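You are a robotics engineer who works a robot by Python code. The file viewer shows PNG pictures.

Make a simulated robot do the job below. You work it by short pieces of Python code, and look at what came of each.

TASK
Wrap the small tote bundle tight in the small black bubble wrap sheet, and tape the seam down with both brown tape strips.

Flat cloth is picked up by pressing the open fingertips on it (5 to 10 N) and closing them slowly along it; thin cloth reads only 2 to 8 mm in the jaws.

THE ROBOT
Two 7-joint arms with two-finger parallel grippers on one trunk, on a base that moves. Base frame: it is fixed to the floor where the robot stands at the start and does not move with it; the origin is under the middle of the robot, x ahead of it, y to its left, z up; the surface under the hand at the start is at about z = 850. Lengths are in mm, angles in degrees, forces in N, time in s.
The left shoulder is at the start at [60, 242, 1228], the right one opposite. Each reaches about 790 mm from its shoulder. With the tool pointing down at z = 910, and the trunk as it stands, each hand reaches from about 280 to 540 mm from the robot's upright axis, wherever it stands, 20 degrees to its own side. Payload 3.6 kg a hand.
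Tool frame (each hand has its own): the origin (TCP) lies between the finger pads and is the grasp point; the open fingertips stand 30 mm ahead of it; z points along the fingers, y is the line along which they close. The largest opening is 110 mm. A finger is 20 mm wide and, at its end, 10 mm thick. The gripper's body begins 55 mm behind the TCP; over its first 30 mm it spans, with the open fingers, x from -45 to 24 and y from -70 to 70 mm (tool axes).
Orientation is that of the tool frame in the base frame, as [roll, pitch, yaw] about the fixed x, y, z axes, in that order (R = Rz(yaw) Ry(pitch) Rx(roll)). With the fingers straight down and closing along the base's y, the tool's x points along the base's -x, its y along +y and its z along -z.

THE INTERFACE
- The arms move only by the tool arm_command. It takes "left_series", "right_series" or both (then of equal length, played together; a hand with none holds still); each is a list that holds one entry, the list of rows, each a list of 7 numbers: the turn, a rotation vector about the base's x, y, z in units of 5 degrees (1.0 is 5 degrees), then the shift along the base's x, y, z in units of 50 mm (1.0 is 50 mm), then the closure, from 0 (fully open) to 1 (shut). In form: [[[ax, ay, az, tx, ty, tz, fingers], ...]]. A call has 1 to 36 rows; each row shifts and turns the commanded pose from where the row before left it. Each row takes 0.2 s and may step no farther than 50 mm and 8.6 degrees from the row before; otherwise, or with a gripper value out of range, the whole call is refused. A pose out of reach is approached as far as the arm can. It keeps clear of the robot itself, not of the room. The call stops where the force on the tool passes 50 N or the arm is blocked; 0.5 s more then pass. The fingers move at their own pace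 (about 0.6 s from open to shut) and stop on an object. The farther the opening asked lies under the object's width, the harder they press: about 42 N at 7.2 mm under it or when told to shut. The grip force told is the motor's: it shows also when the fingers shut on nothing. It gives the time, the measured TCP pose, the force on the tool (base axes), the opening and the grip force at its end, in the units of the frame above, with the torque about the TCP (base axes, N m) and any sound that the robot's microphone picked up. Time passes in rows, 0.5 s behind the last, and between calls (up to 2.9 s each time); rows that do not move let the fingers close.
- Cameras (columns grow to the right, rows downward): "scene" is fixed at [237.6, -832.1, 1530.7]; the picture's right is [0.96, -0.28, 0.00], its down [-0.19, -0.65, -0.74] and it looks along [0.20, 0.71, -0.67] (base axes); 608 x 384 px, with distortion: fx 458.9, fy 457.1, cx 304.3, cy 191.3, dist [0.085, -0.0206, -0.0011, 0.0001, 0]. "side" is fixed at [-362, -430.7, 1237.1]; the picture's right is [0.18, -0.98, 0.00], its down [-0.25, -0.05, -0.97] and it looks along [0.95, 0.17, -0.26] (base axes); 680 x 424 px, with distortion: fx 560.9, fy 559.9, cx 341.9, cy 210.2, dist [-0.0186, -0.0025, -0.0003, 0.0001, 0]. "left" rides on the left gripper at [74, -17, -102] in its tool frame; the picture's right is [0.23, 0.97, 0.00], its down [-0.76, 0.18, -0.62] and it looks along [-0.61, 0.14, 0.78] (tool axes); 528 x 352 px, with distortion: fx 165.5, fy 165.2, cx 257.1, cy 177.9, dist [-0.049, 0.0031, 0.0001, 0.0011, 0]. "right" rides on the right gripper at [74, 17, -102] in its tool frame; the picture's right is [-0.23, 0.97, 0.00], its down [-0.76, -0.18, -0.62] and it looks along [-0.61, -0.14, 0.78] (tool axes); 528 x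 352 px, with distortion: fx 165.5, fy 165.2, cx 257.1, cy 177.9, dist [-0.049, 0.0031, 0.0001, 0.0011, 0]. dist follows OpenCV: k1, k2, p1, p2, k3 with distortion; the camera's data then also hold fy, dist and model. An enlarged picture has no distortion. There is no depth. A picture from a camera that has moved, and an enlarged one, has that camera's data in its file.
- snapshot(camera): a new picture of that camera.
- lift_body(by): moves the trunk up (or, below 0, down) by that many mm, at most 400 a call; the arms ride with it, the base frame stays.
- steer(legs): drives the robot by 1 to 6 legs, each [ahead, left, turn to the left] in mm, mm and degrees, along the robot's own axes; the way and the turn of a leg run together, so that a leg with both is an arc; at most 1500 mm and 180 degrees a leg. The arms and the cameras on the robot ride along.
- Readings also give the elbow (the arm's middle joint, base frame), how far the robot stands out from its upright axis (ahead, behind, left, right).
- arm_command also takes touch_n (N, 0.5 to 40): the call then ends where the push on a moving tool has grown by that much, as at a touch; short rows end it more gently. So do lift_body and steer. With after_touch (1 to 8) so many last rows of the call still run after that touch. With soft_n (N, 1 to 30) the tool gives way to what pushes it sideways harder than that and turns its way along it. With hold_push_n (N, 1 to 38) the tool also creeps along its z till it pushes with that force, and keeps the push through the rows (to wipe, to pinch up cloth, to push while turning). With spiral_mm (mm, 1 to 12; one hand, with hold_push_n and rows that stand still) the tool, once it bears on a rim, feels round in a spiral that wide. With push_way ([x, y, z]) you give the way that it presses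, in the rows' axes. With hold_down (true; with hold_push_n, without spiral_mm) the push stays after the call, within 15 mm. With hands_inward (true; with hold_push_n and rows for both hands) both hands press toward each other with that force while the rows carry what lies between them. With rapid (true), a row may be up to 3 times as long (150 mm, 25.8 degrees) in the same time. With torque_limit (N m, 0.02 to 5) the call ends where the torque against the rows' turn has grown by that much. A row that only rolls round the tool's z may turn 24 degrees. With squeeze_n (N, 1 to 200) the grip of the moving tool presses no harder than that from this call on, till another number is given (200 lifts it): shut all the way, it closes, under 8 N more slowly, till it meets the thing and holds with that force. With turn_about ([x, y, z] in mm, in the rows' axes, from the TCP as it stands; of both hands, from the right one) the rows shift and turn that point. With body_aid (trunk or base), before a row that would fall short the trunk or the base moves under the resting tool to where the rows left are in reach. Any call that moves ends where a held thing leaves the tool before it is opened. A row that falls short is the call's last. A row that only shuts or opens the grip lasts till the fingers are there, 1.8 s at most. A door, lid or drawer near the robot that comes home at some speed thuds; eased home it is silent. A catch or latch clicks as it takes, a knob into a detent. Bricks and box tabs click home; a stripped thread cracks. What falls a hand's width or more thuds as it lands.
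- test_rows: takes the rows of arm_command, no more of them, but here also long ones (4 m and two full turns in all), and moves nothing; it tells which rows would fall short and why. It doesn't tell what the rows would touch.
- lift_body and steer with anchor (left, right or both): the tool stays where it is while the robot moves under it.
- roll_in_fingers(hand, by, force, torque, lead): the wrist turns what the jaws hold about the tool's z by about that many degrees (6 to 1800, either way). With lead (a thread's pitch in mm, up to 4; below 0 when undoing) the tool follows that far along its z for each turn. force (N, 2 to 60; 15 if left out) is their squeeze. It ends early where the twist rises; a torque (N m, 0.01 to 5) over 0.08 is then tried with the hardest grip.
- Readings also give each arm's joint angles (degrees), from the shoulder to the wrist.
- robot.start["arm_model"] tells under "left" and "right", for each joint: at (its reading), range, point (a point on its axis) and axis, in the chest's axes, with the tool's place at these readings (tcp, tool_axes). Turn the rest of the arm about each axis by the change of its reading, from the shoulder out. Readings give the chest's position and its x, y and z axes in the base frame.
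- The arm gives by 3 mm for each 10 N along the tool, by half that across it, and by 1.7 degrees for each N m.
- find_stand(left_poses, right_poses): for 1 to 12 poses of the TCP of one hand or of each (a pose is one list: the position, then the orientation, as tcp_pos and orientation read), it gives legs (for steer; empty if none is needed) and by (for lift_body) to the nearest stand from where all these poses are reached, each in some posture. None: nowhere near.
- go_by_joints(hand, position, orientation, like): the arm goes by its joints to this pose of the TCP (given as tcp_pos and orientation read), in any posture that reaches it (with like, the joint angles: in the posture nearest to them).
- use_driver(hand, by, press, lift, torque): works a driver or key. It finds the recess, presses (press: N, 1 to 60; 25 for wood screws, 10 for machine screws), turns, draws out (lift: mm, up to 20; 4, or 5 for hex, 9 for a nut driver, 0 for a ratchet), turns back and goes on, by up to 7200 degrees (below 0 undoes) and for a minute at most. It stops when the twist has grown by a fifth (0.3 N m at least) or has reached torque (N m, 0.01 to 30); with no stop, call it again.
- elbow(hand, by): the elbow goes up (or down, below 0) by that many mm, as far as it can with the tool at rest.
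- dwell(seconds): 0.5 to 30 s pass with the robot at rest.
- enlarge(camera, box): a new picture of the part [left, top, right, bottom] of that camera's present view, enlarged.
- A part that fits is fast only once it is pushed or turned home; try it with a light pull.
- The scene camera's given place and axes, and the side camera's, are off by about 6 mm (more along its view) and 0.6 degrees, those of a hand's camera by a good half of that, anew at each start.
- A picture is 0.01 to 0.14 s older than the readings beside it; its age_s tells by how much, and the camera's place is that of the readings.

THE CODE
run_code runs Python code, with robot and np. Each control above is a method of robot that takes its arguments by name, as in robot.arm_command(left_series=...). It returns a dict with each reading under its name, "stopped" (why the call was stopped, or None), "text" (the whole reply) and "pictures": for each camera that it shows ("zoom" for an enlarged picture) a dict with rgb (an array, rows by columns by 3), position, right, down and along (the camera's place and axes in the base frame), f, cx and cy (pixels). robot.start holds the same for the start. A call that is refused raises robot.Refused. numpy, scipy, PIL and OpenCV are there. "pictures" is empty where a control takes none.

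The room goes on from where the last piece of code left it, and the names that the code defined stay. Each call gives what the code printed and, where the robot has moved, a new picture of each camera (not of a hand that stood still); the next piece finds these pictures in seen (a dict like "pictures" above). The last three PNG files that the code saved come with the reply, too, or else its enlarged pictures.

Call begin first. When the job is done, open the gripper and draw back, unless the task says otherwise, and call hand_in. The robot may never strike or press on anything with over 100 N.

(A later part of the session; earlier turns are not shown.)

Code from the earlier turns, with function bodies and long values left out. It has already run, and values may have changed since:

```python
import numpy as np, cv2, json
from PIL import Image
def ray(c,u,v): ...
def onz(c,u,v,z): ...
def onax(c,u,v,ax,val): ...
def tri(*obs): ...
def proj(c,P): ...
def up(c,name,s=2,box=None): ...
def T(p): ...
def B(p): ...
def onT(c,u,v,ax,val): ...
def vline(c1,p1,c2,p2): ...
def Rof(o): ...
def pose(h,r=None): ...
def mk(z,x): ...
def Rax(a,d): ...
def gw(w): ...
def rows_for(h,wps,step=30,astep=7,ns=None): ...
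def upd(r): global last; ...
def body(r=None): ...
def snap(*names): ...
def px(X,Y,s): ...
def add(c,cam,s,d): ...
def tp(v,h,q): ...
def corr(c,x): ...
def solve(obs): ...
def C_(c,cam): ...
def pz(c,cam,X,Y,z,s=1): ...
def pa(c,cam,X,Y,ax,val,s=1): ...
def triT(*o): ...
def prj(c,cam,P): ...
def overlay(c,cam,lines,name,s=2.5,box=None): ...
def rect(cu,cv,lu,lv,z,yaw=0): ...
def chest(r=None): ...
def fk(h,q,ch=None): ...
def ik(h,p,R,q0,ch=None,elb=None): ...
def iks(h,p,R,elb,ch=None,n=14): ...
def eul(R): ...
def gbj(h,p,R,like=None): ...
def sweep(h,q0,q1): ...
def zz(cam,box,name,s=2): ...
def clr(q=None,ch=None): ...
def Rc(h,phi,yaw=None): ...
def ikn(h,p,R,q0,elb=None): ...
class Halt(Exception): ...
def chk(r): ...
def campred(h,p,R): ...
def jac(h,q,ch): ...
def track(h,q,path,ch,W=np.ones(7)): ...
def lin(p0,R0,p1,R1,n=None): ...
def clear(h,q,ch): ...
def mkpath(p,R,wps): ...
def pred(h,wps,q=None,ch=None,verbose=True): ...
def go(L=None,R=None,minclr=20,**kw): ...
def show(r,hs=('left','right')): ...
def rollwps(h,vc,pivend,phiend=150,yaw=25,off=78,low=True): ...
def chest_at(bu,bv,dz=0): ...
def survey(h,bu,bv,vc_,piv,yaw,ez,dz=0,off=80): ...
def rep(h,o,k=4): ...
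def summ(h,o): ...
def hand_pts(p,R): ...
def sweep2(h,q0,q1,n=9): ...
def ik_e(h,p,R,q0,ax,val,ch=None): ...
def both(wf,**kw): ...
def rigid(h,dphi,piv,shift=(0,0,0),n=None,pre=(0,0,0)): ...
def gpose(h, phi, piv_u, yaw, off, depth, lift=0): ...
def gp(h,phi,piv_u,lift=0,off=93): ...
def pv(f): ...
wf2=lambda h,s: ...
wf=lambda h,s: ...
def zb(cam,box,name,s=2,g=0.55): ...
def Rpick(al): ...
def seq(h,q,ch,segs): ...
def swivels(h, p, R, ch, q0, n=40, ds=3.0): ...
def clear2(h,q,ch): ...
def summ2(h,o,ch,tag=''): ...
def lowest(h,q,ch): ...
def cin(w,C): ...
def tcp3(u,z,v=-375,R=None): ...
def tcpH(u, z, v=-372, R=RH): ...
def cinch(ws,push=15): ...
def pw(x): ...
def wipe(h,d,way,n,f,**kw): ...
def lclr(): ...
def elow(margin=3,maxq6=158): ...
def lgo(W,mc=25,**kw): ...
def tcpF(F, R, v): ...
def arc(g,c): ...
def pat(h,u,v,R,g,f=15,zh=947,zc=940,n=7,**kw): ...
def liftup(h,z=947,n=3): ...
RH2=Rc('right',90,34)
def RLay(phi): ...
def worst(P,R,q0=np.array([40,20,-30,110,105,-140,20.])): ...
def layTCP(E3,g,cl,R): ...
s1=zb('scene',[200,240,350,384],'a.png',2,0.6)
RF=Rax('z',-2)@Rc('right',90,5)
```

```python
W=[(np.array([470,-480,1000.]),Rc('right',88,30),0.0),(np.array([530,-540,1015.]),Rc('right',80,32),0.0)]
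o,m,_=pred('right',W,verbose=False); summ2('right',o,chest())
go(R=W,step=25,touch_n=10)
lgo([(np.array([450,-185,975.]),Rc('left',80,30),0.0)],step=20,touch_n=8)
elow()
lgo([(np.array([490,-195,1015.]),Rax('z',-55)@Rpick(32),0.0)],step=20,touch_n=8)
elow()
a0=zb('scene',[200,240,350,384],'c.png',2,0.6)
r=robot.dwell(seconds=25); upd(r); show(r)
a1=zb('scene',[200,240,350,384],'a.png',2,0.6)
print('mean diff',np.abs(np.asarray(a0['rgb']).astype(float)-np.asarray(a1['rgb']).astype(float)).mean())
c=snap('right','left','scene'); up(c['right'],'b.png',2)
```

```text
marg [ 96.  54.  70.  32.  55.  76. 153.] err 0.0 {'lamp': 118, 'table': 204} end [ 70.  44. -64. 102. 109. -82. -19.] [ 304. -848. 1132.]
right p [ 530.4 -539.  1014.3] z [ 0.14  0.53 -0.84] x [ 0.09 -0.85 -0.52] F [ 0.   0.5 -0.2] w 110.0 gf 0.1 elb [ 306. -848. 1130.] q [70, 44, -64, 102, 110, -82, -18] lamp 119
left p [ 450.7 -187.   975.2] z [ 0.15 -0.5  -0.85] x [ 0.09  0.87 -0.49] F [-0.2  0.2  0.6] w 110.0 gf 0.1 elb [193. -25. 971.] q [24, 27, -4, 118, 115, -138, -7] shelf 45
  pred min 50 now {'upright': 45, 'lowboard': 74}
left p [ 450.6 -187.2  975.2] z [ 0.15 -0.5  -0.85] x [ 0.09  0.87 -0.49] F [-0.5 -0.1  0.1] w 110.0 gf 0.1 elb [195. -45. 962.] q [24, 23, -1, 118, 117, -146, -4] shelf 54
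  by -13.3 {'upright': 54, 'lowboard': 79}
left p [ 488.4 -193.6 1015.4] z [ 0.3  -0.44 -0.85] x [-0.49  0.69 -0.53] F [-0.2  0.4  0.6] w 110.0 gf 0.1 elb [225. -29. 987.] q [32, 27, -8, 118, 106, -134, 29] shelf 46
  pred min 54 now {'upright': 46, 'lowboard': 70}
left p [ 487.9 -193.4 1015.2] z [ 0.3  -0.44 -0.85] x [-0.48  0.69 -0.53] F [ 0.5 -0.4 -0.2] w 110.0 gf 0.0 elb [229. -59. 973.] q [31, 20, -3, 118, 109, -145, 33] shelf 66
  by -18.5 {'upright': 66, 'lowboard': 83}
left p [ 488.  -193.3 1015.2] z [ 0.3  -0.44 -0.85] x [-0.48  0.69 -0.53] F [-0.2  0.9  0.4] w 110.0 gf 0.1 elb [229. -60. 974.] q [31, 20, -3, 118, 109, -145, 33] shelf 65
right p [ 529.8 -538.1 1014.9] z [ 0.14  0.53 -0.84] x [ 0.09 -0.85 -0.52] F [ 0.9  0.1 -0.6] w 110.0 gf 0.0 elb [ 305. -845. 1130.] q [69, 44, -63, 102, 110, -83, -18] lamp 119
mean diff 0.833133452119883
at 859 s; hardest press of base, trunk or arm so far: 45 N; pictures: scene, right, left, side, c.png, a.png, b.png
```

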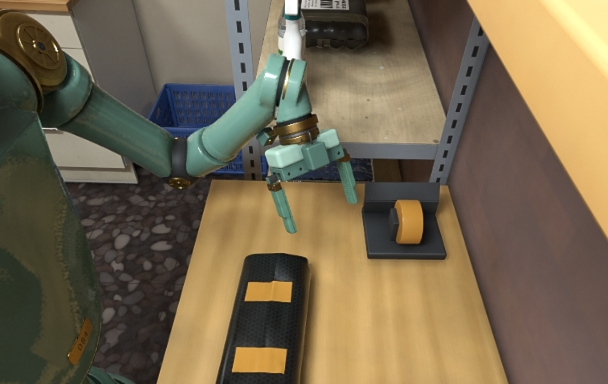

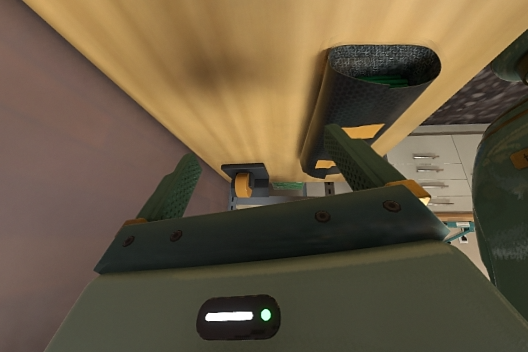

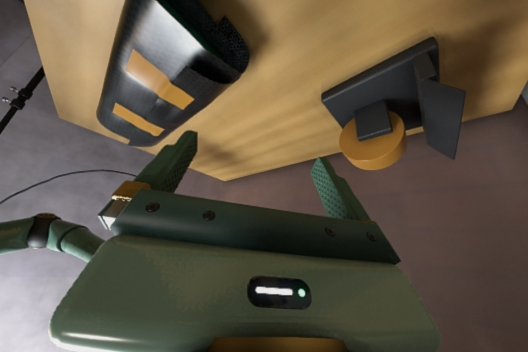

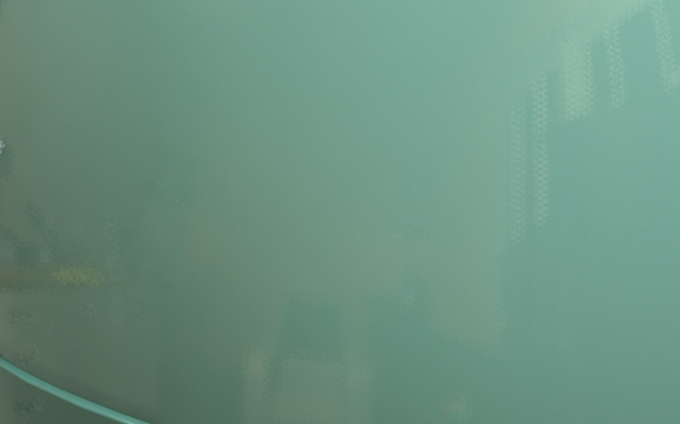

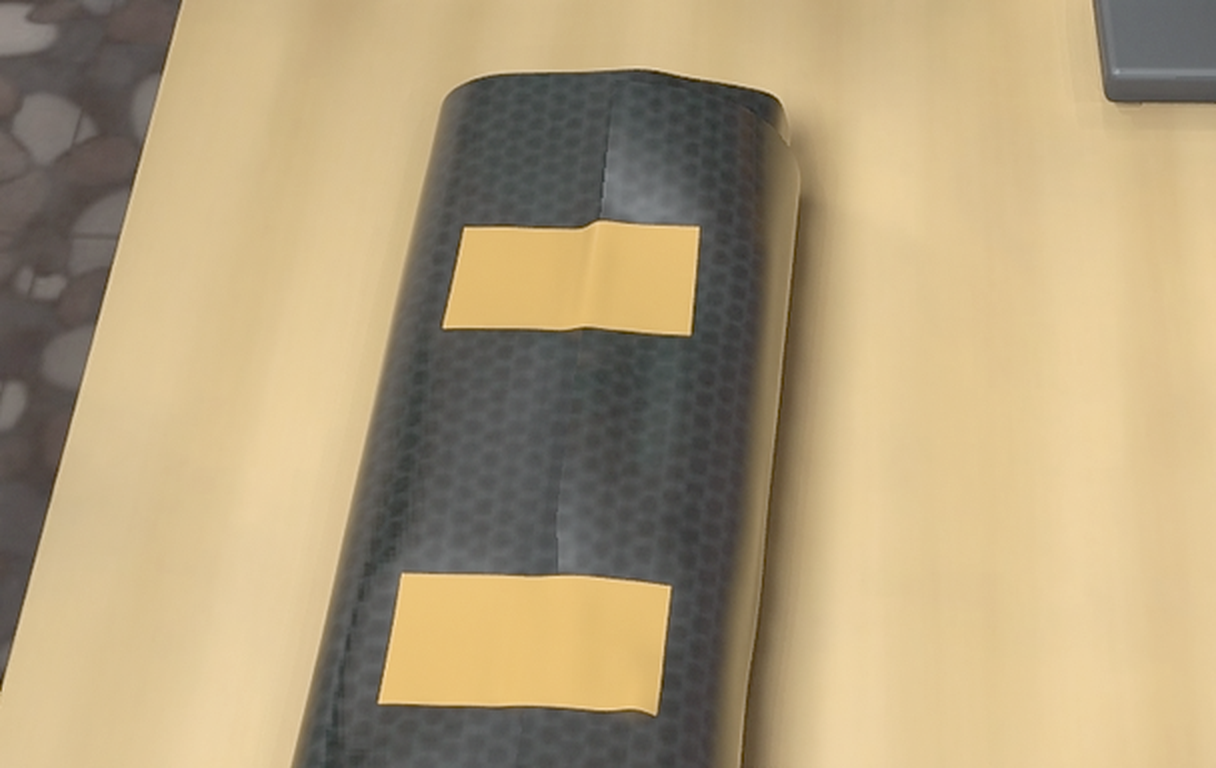

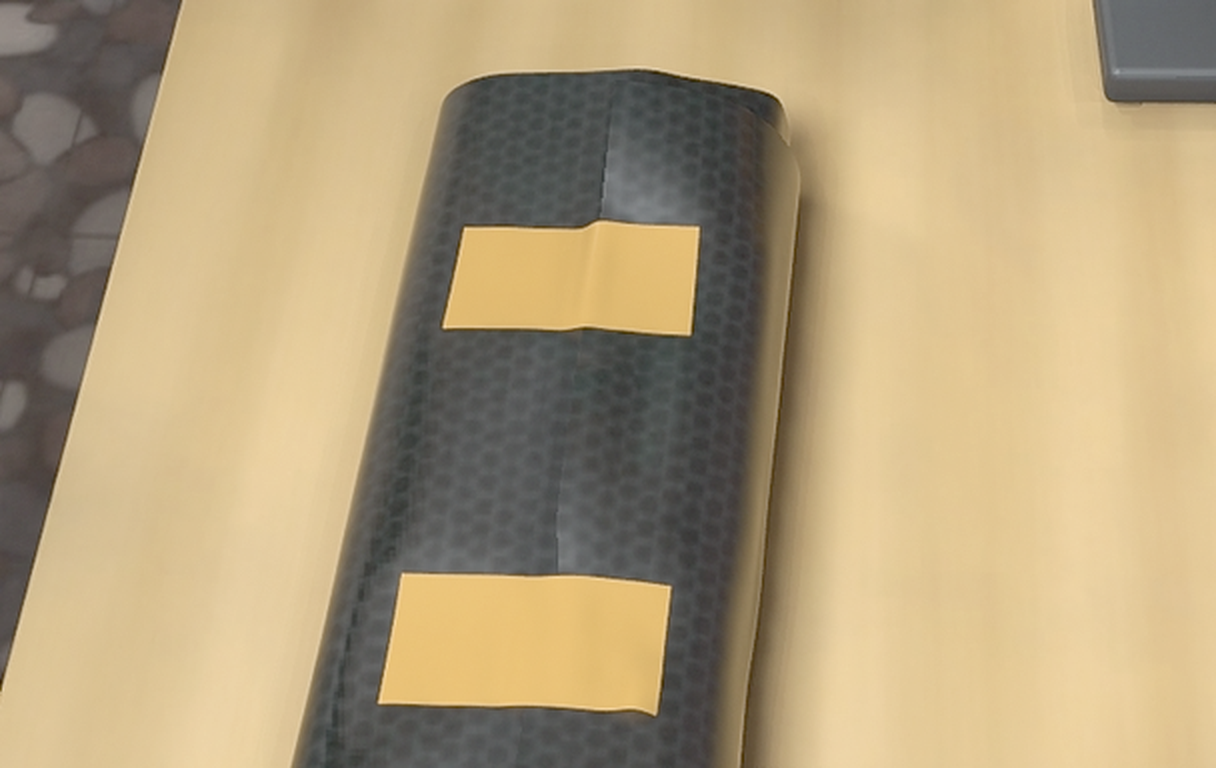

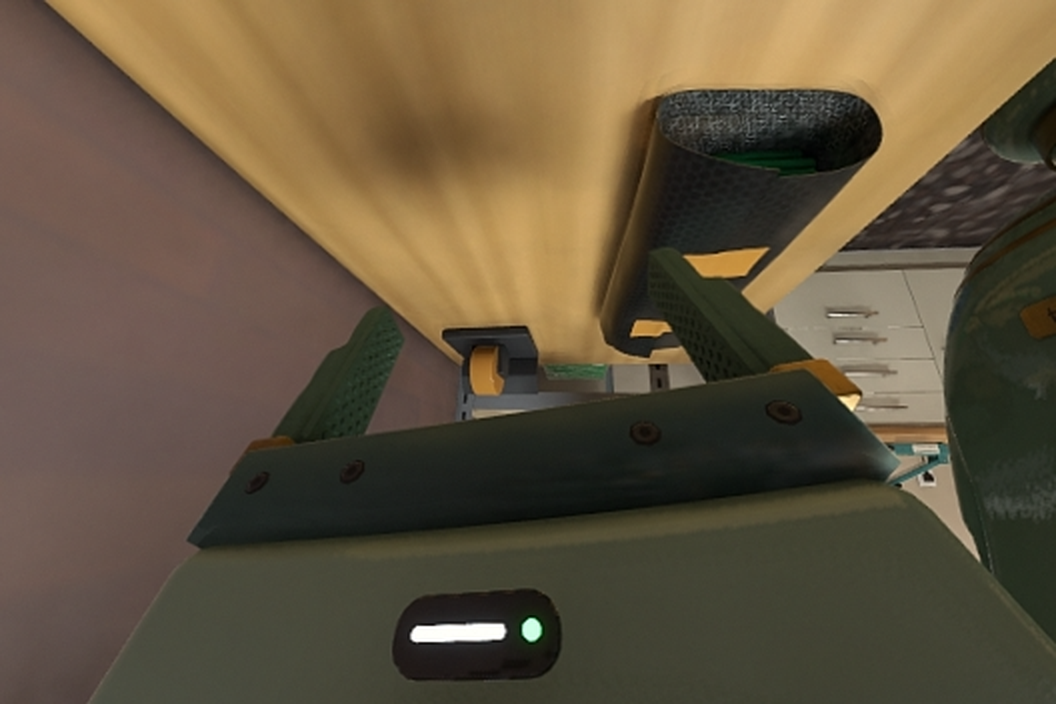

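```python
A=np.asarray(robot.start['pictures']['scene']['rgb']); Bc=np.asarray(c['scene']['rgb'])
Image.fromarray(np.concatenate([A,Bc],0).astype(np.uint8)).resize((912,1152),Image.LANCZOS).save('a.png')
zb('left',[80,0,280,160],'b.png',2,0.6)
```

```text
at 859 s; hardest press of base, trunk or arm so far: 45 N; pictures: a.png, b.png
```

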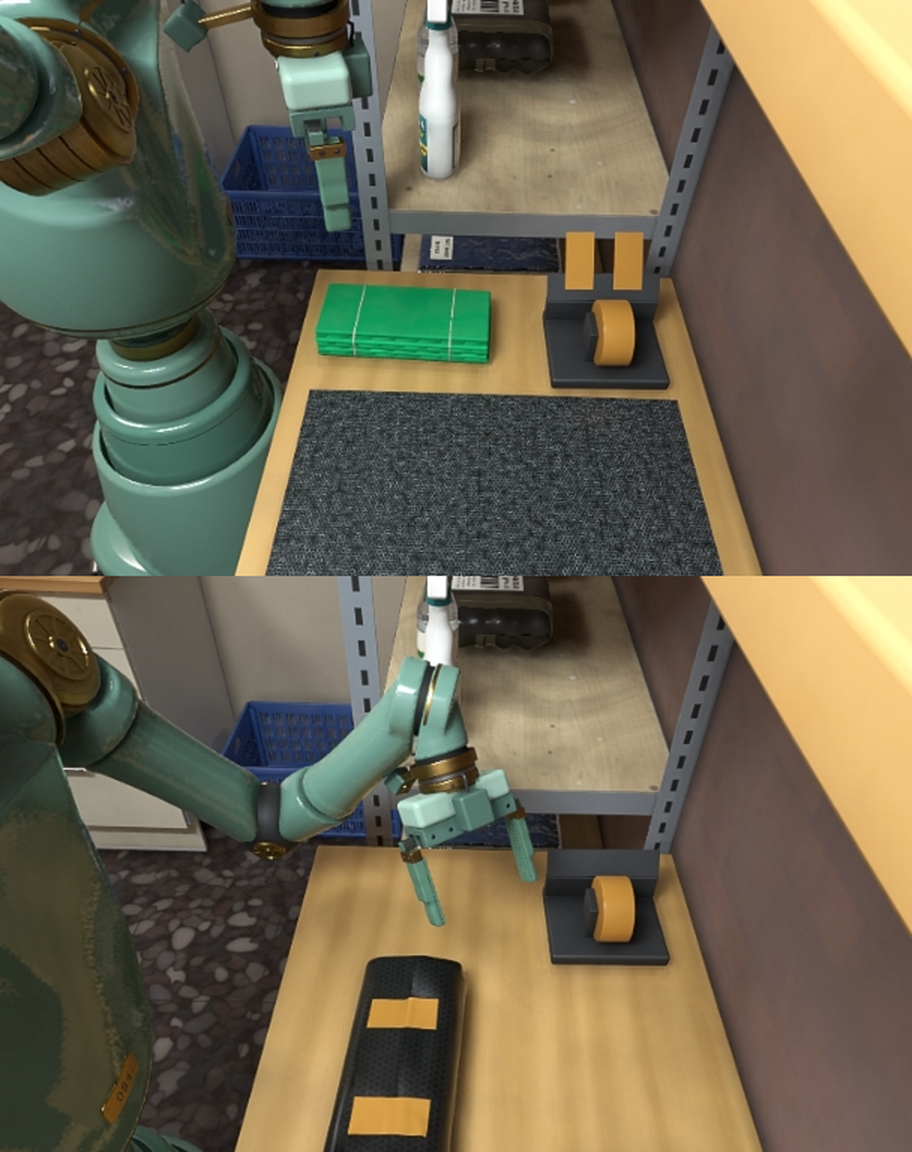

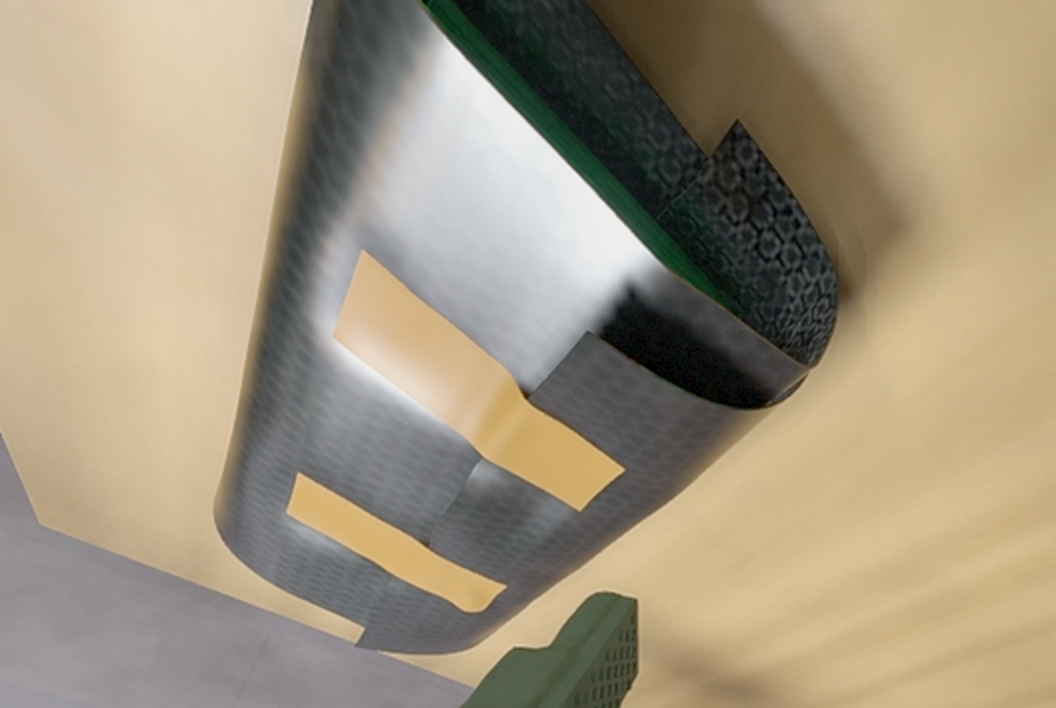

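Request:
hand_in()

```text
Handed in.
```

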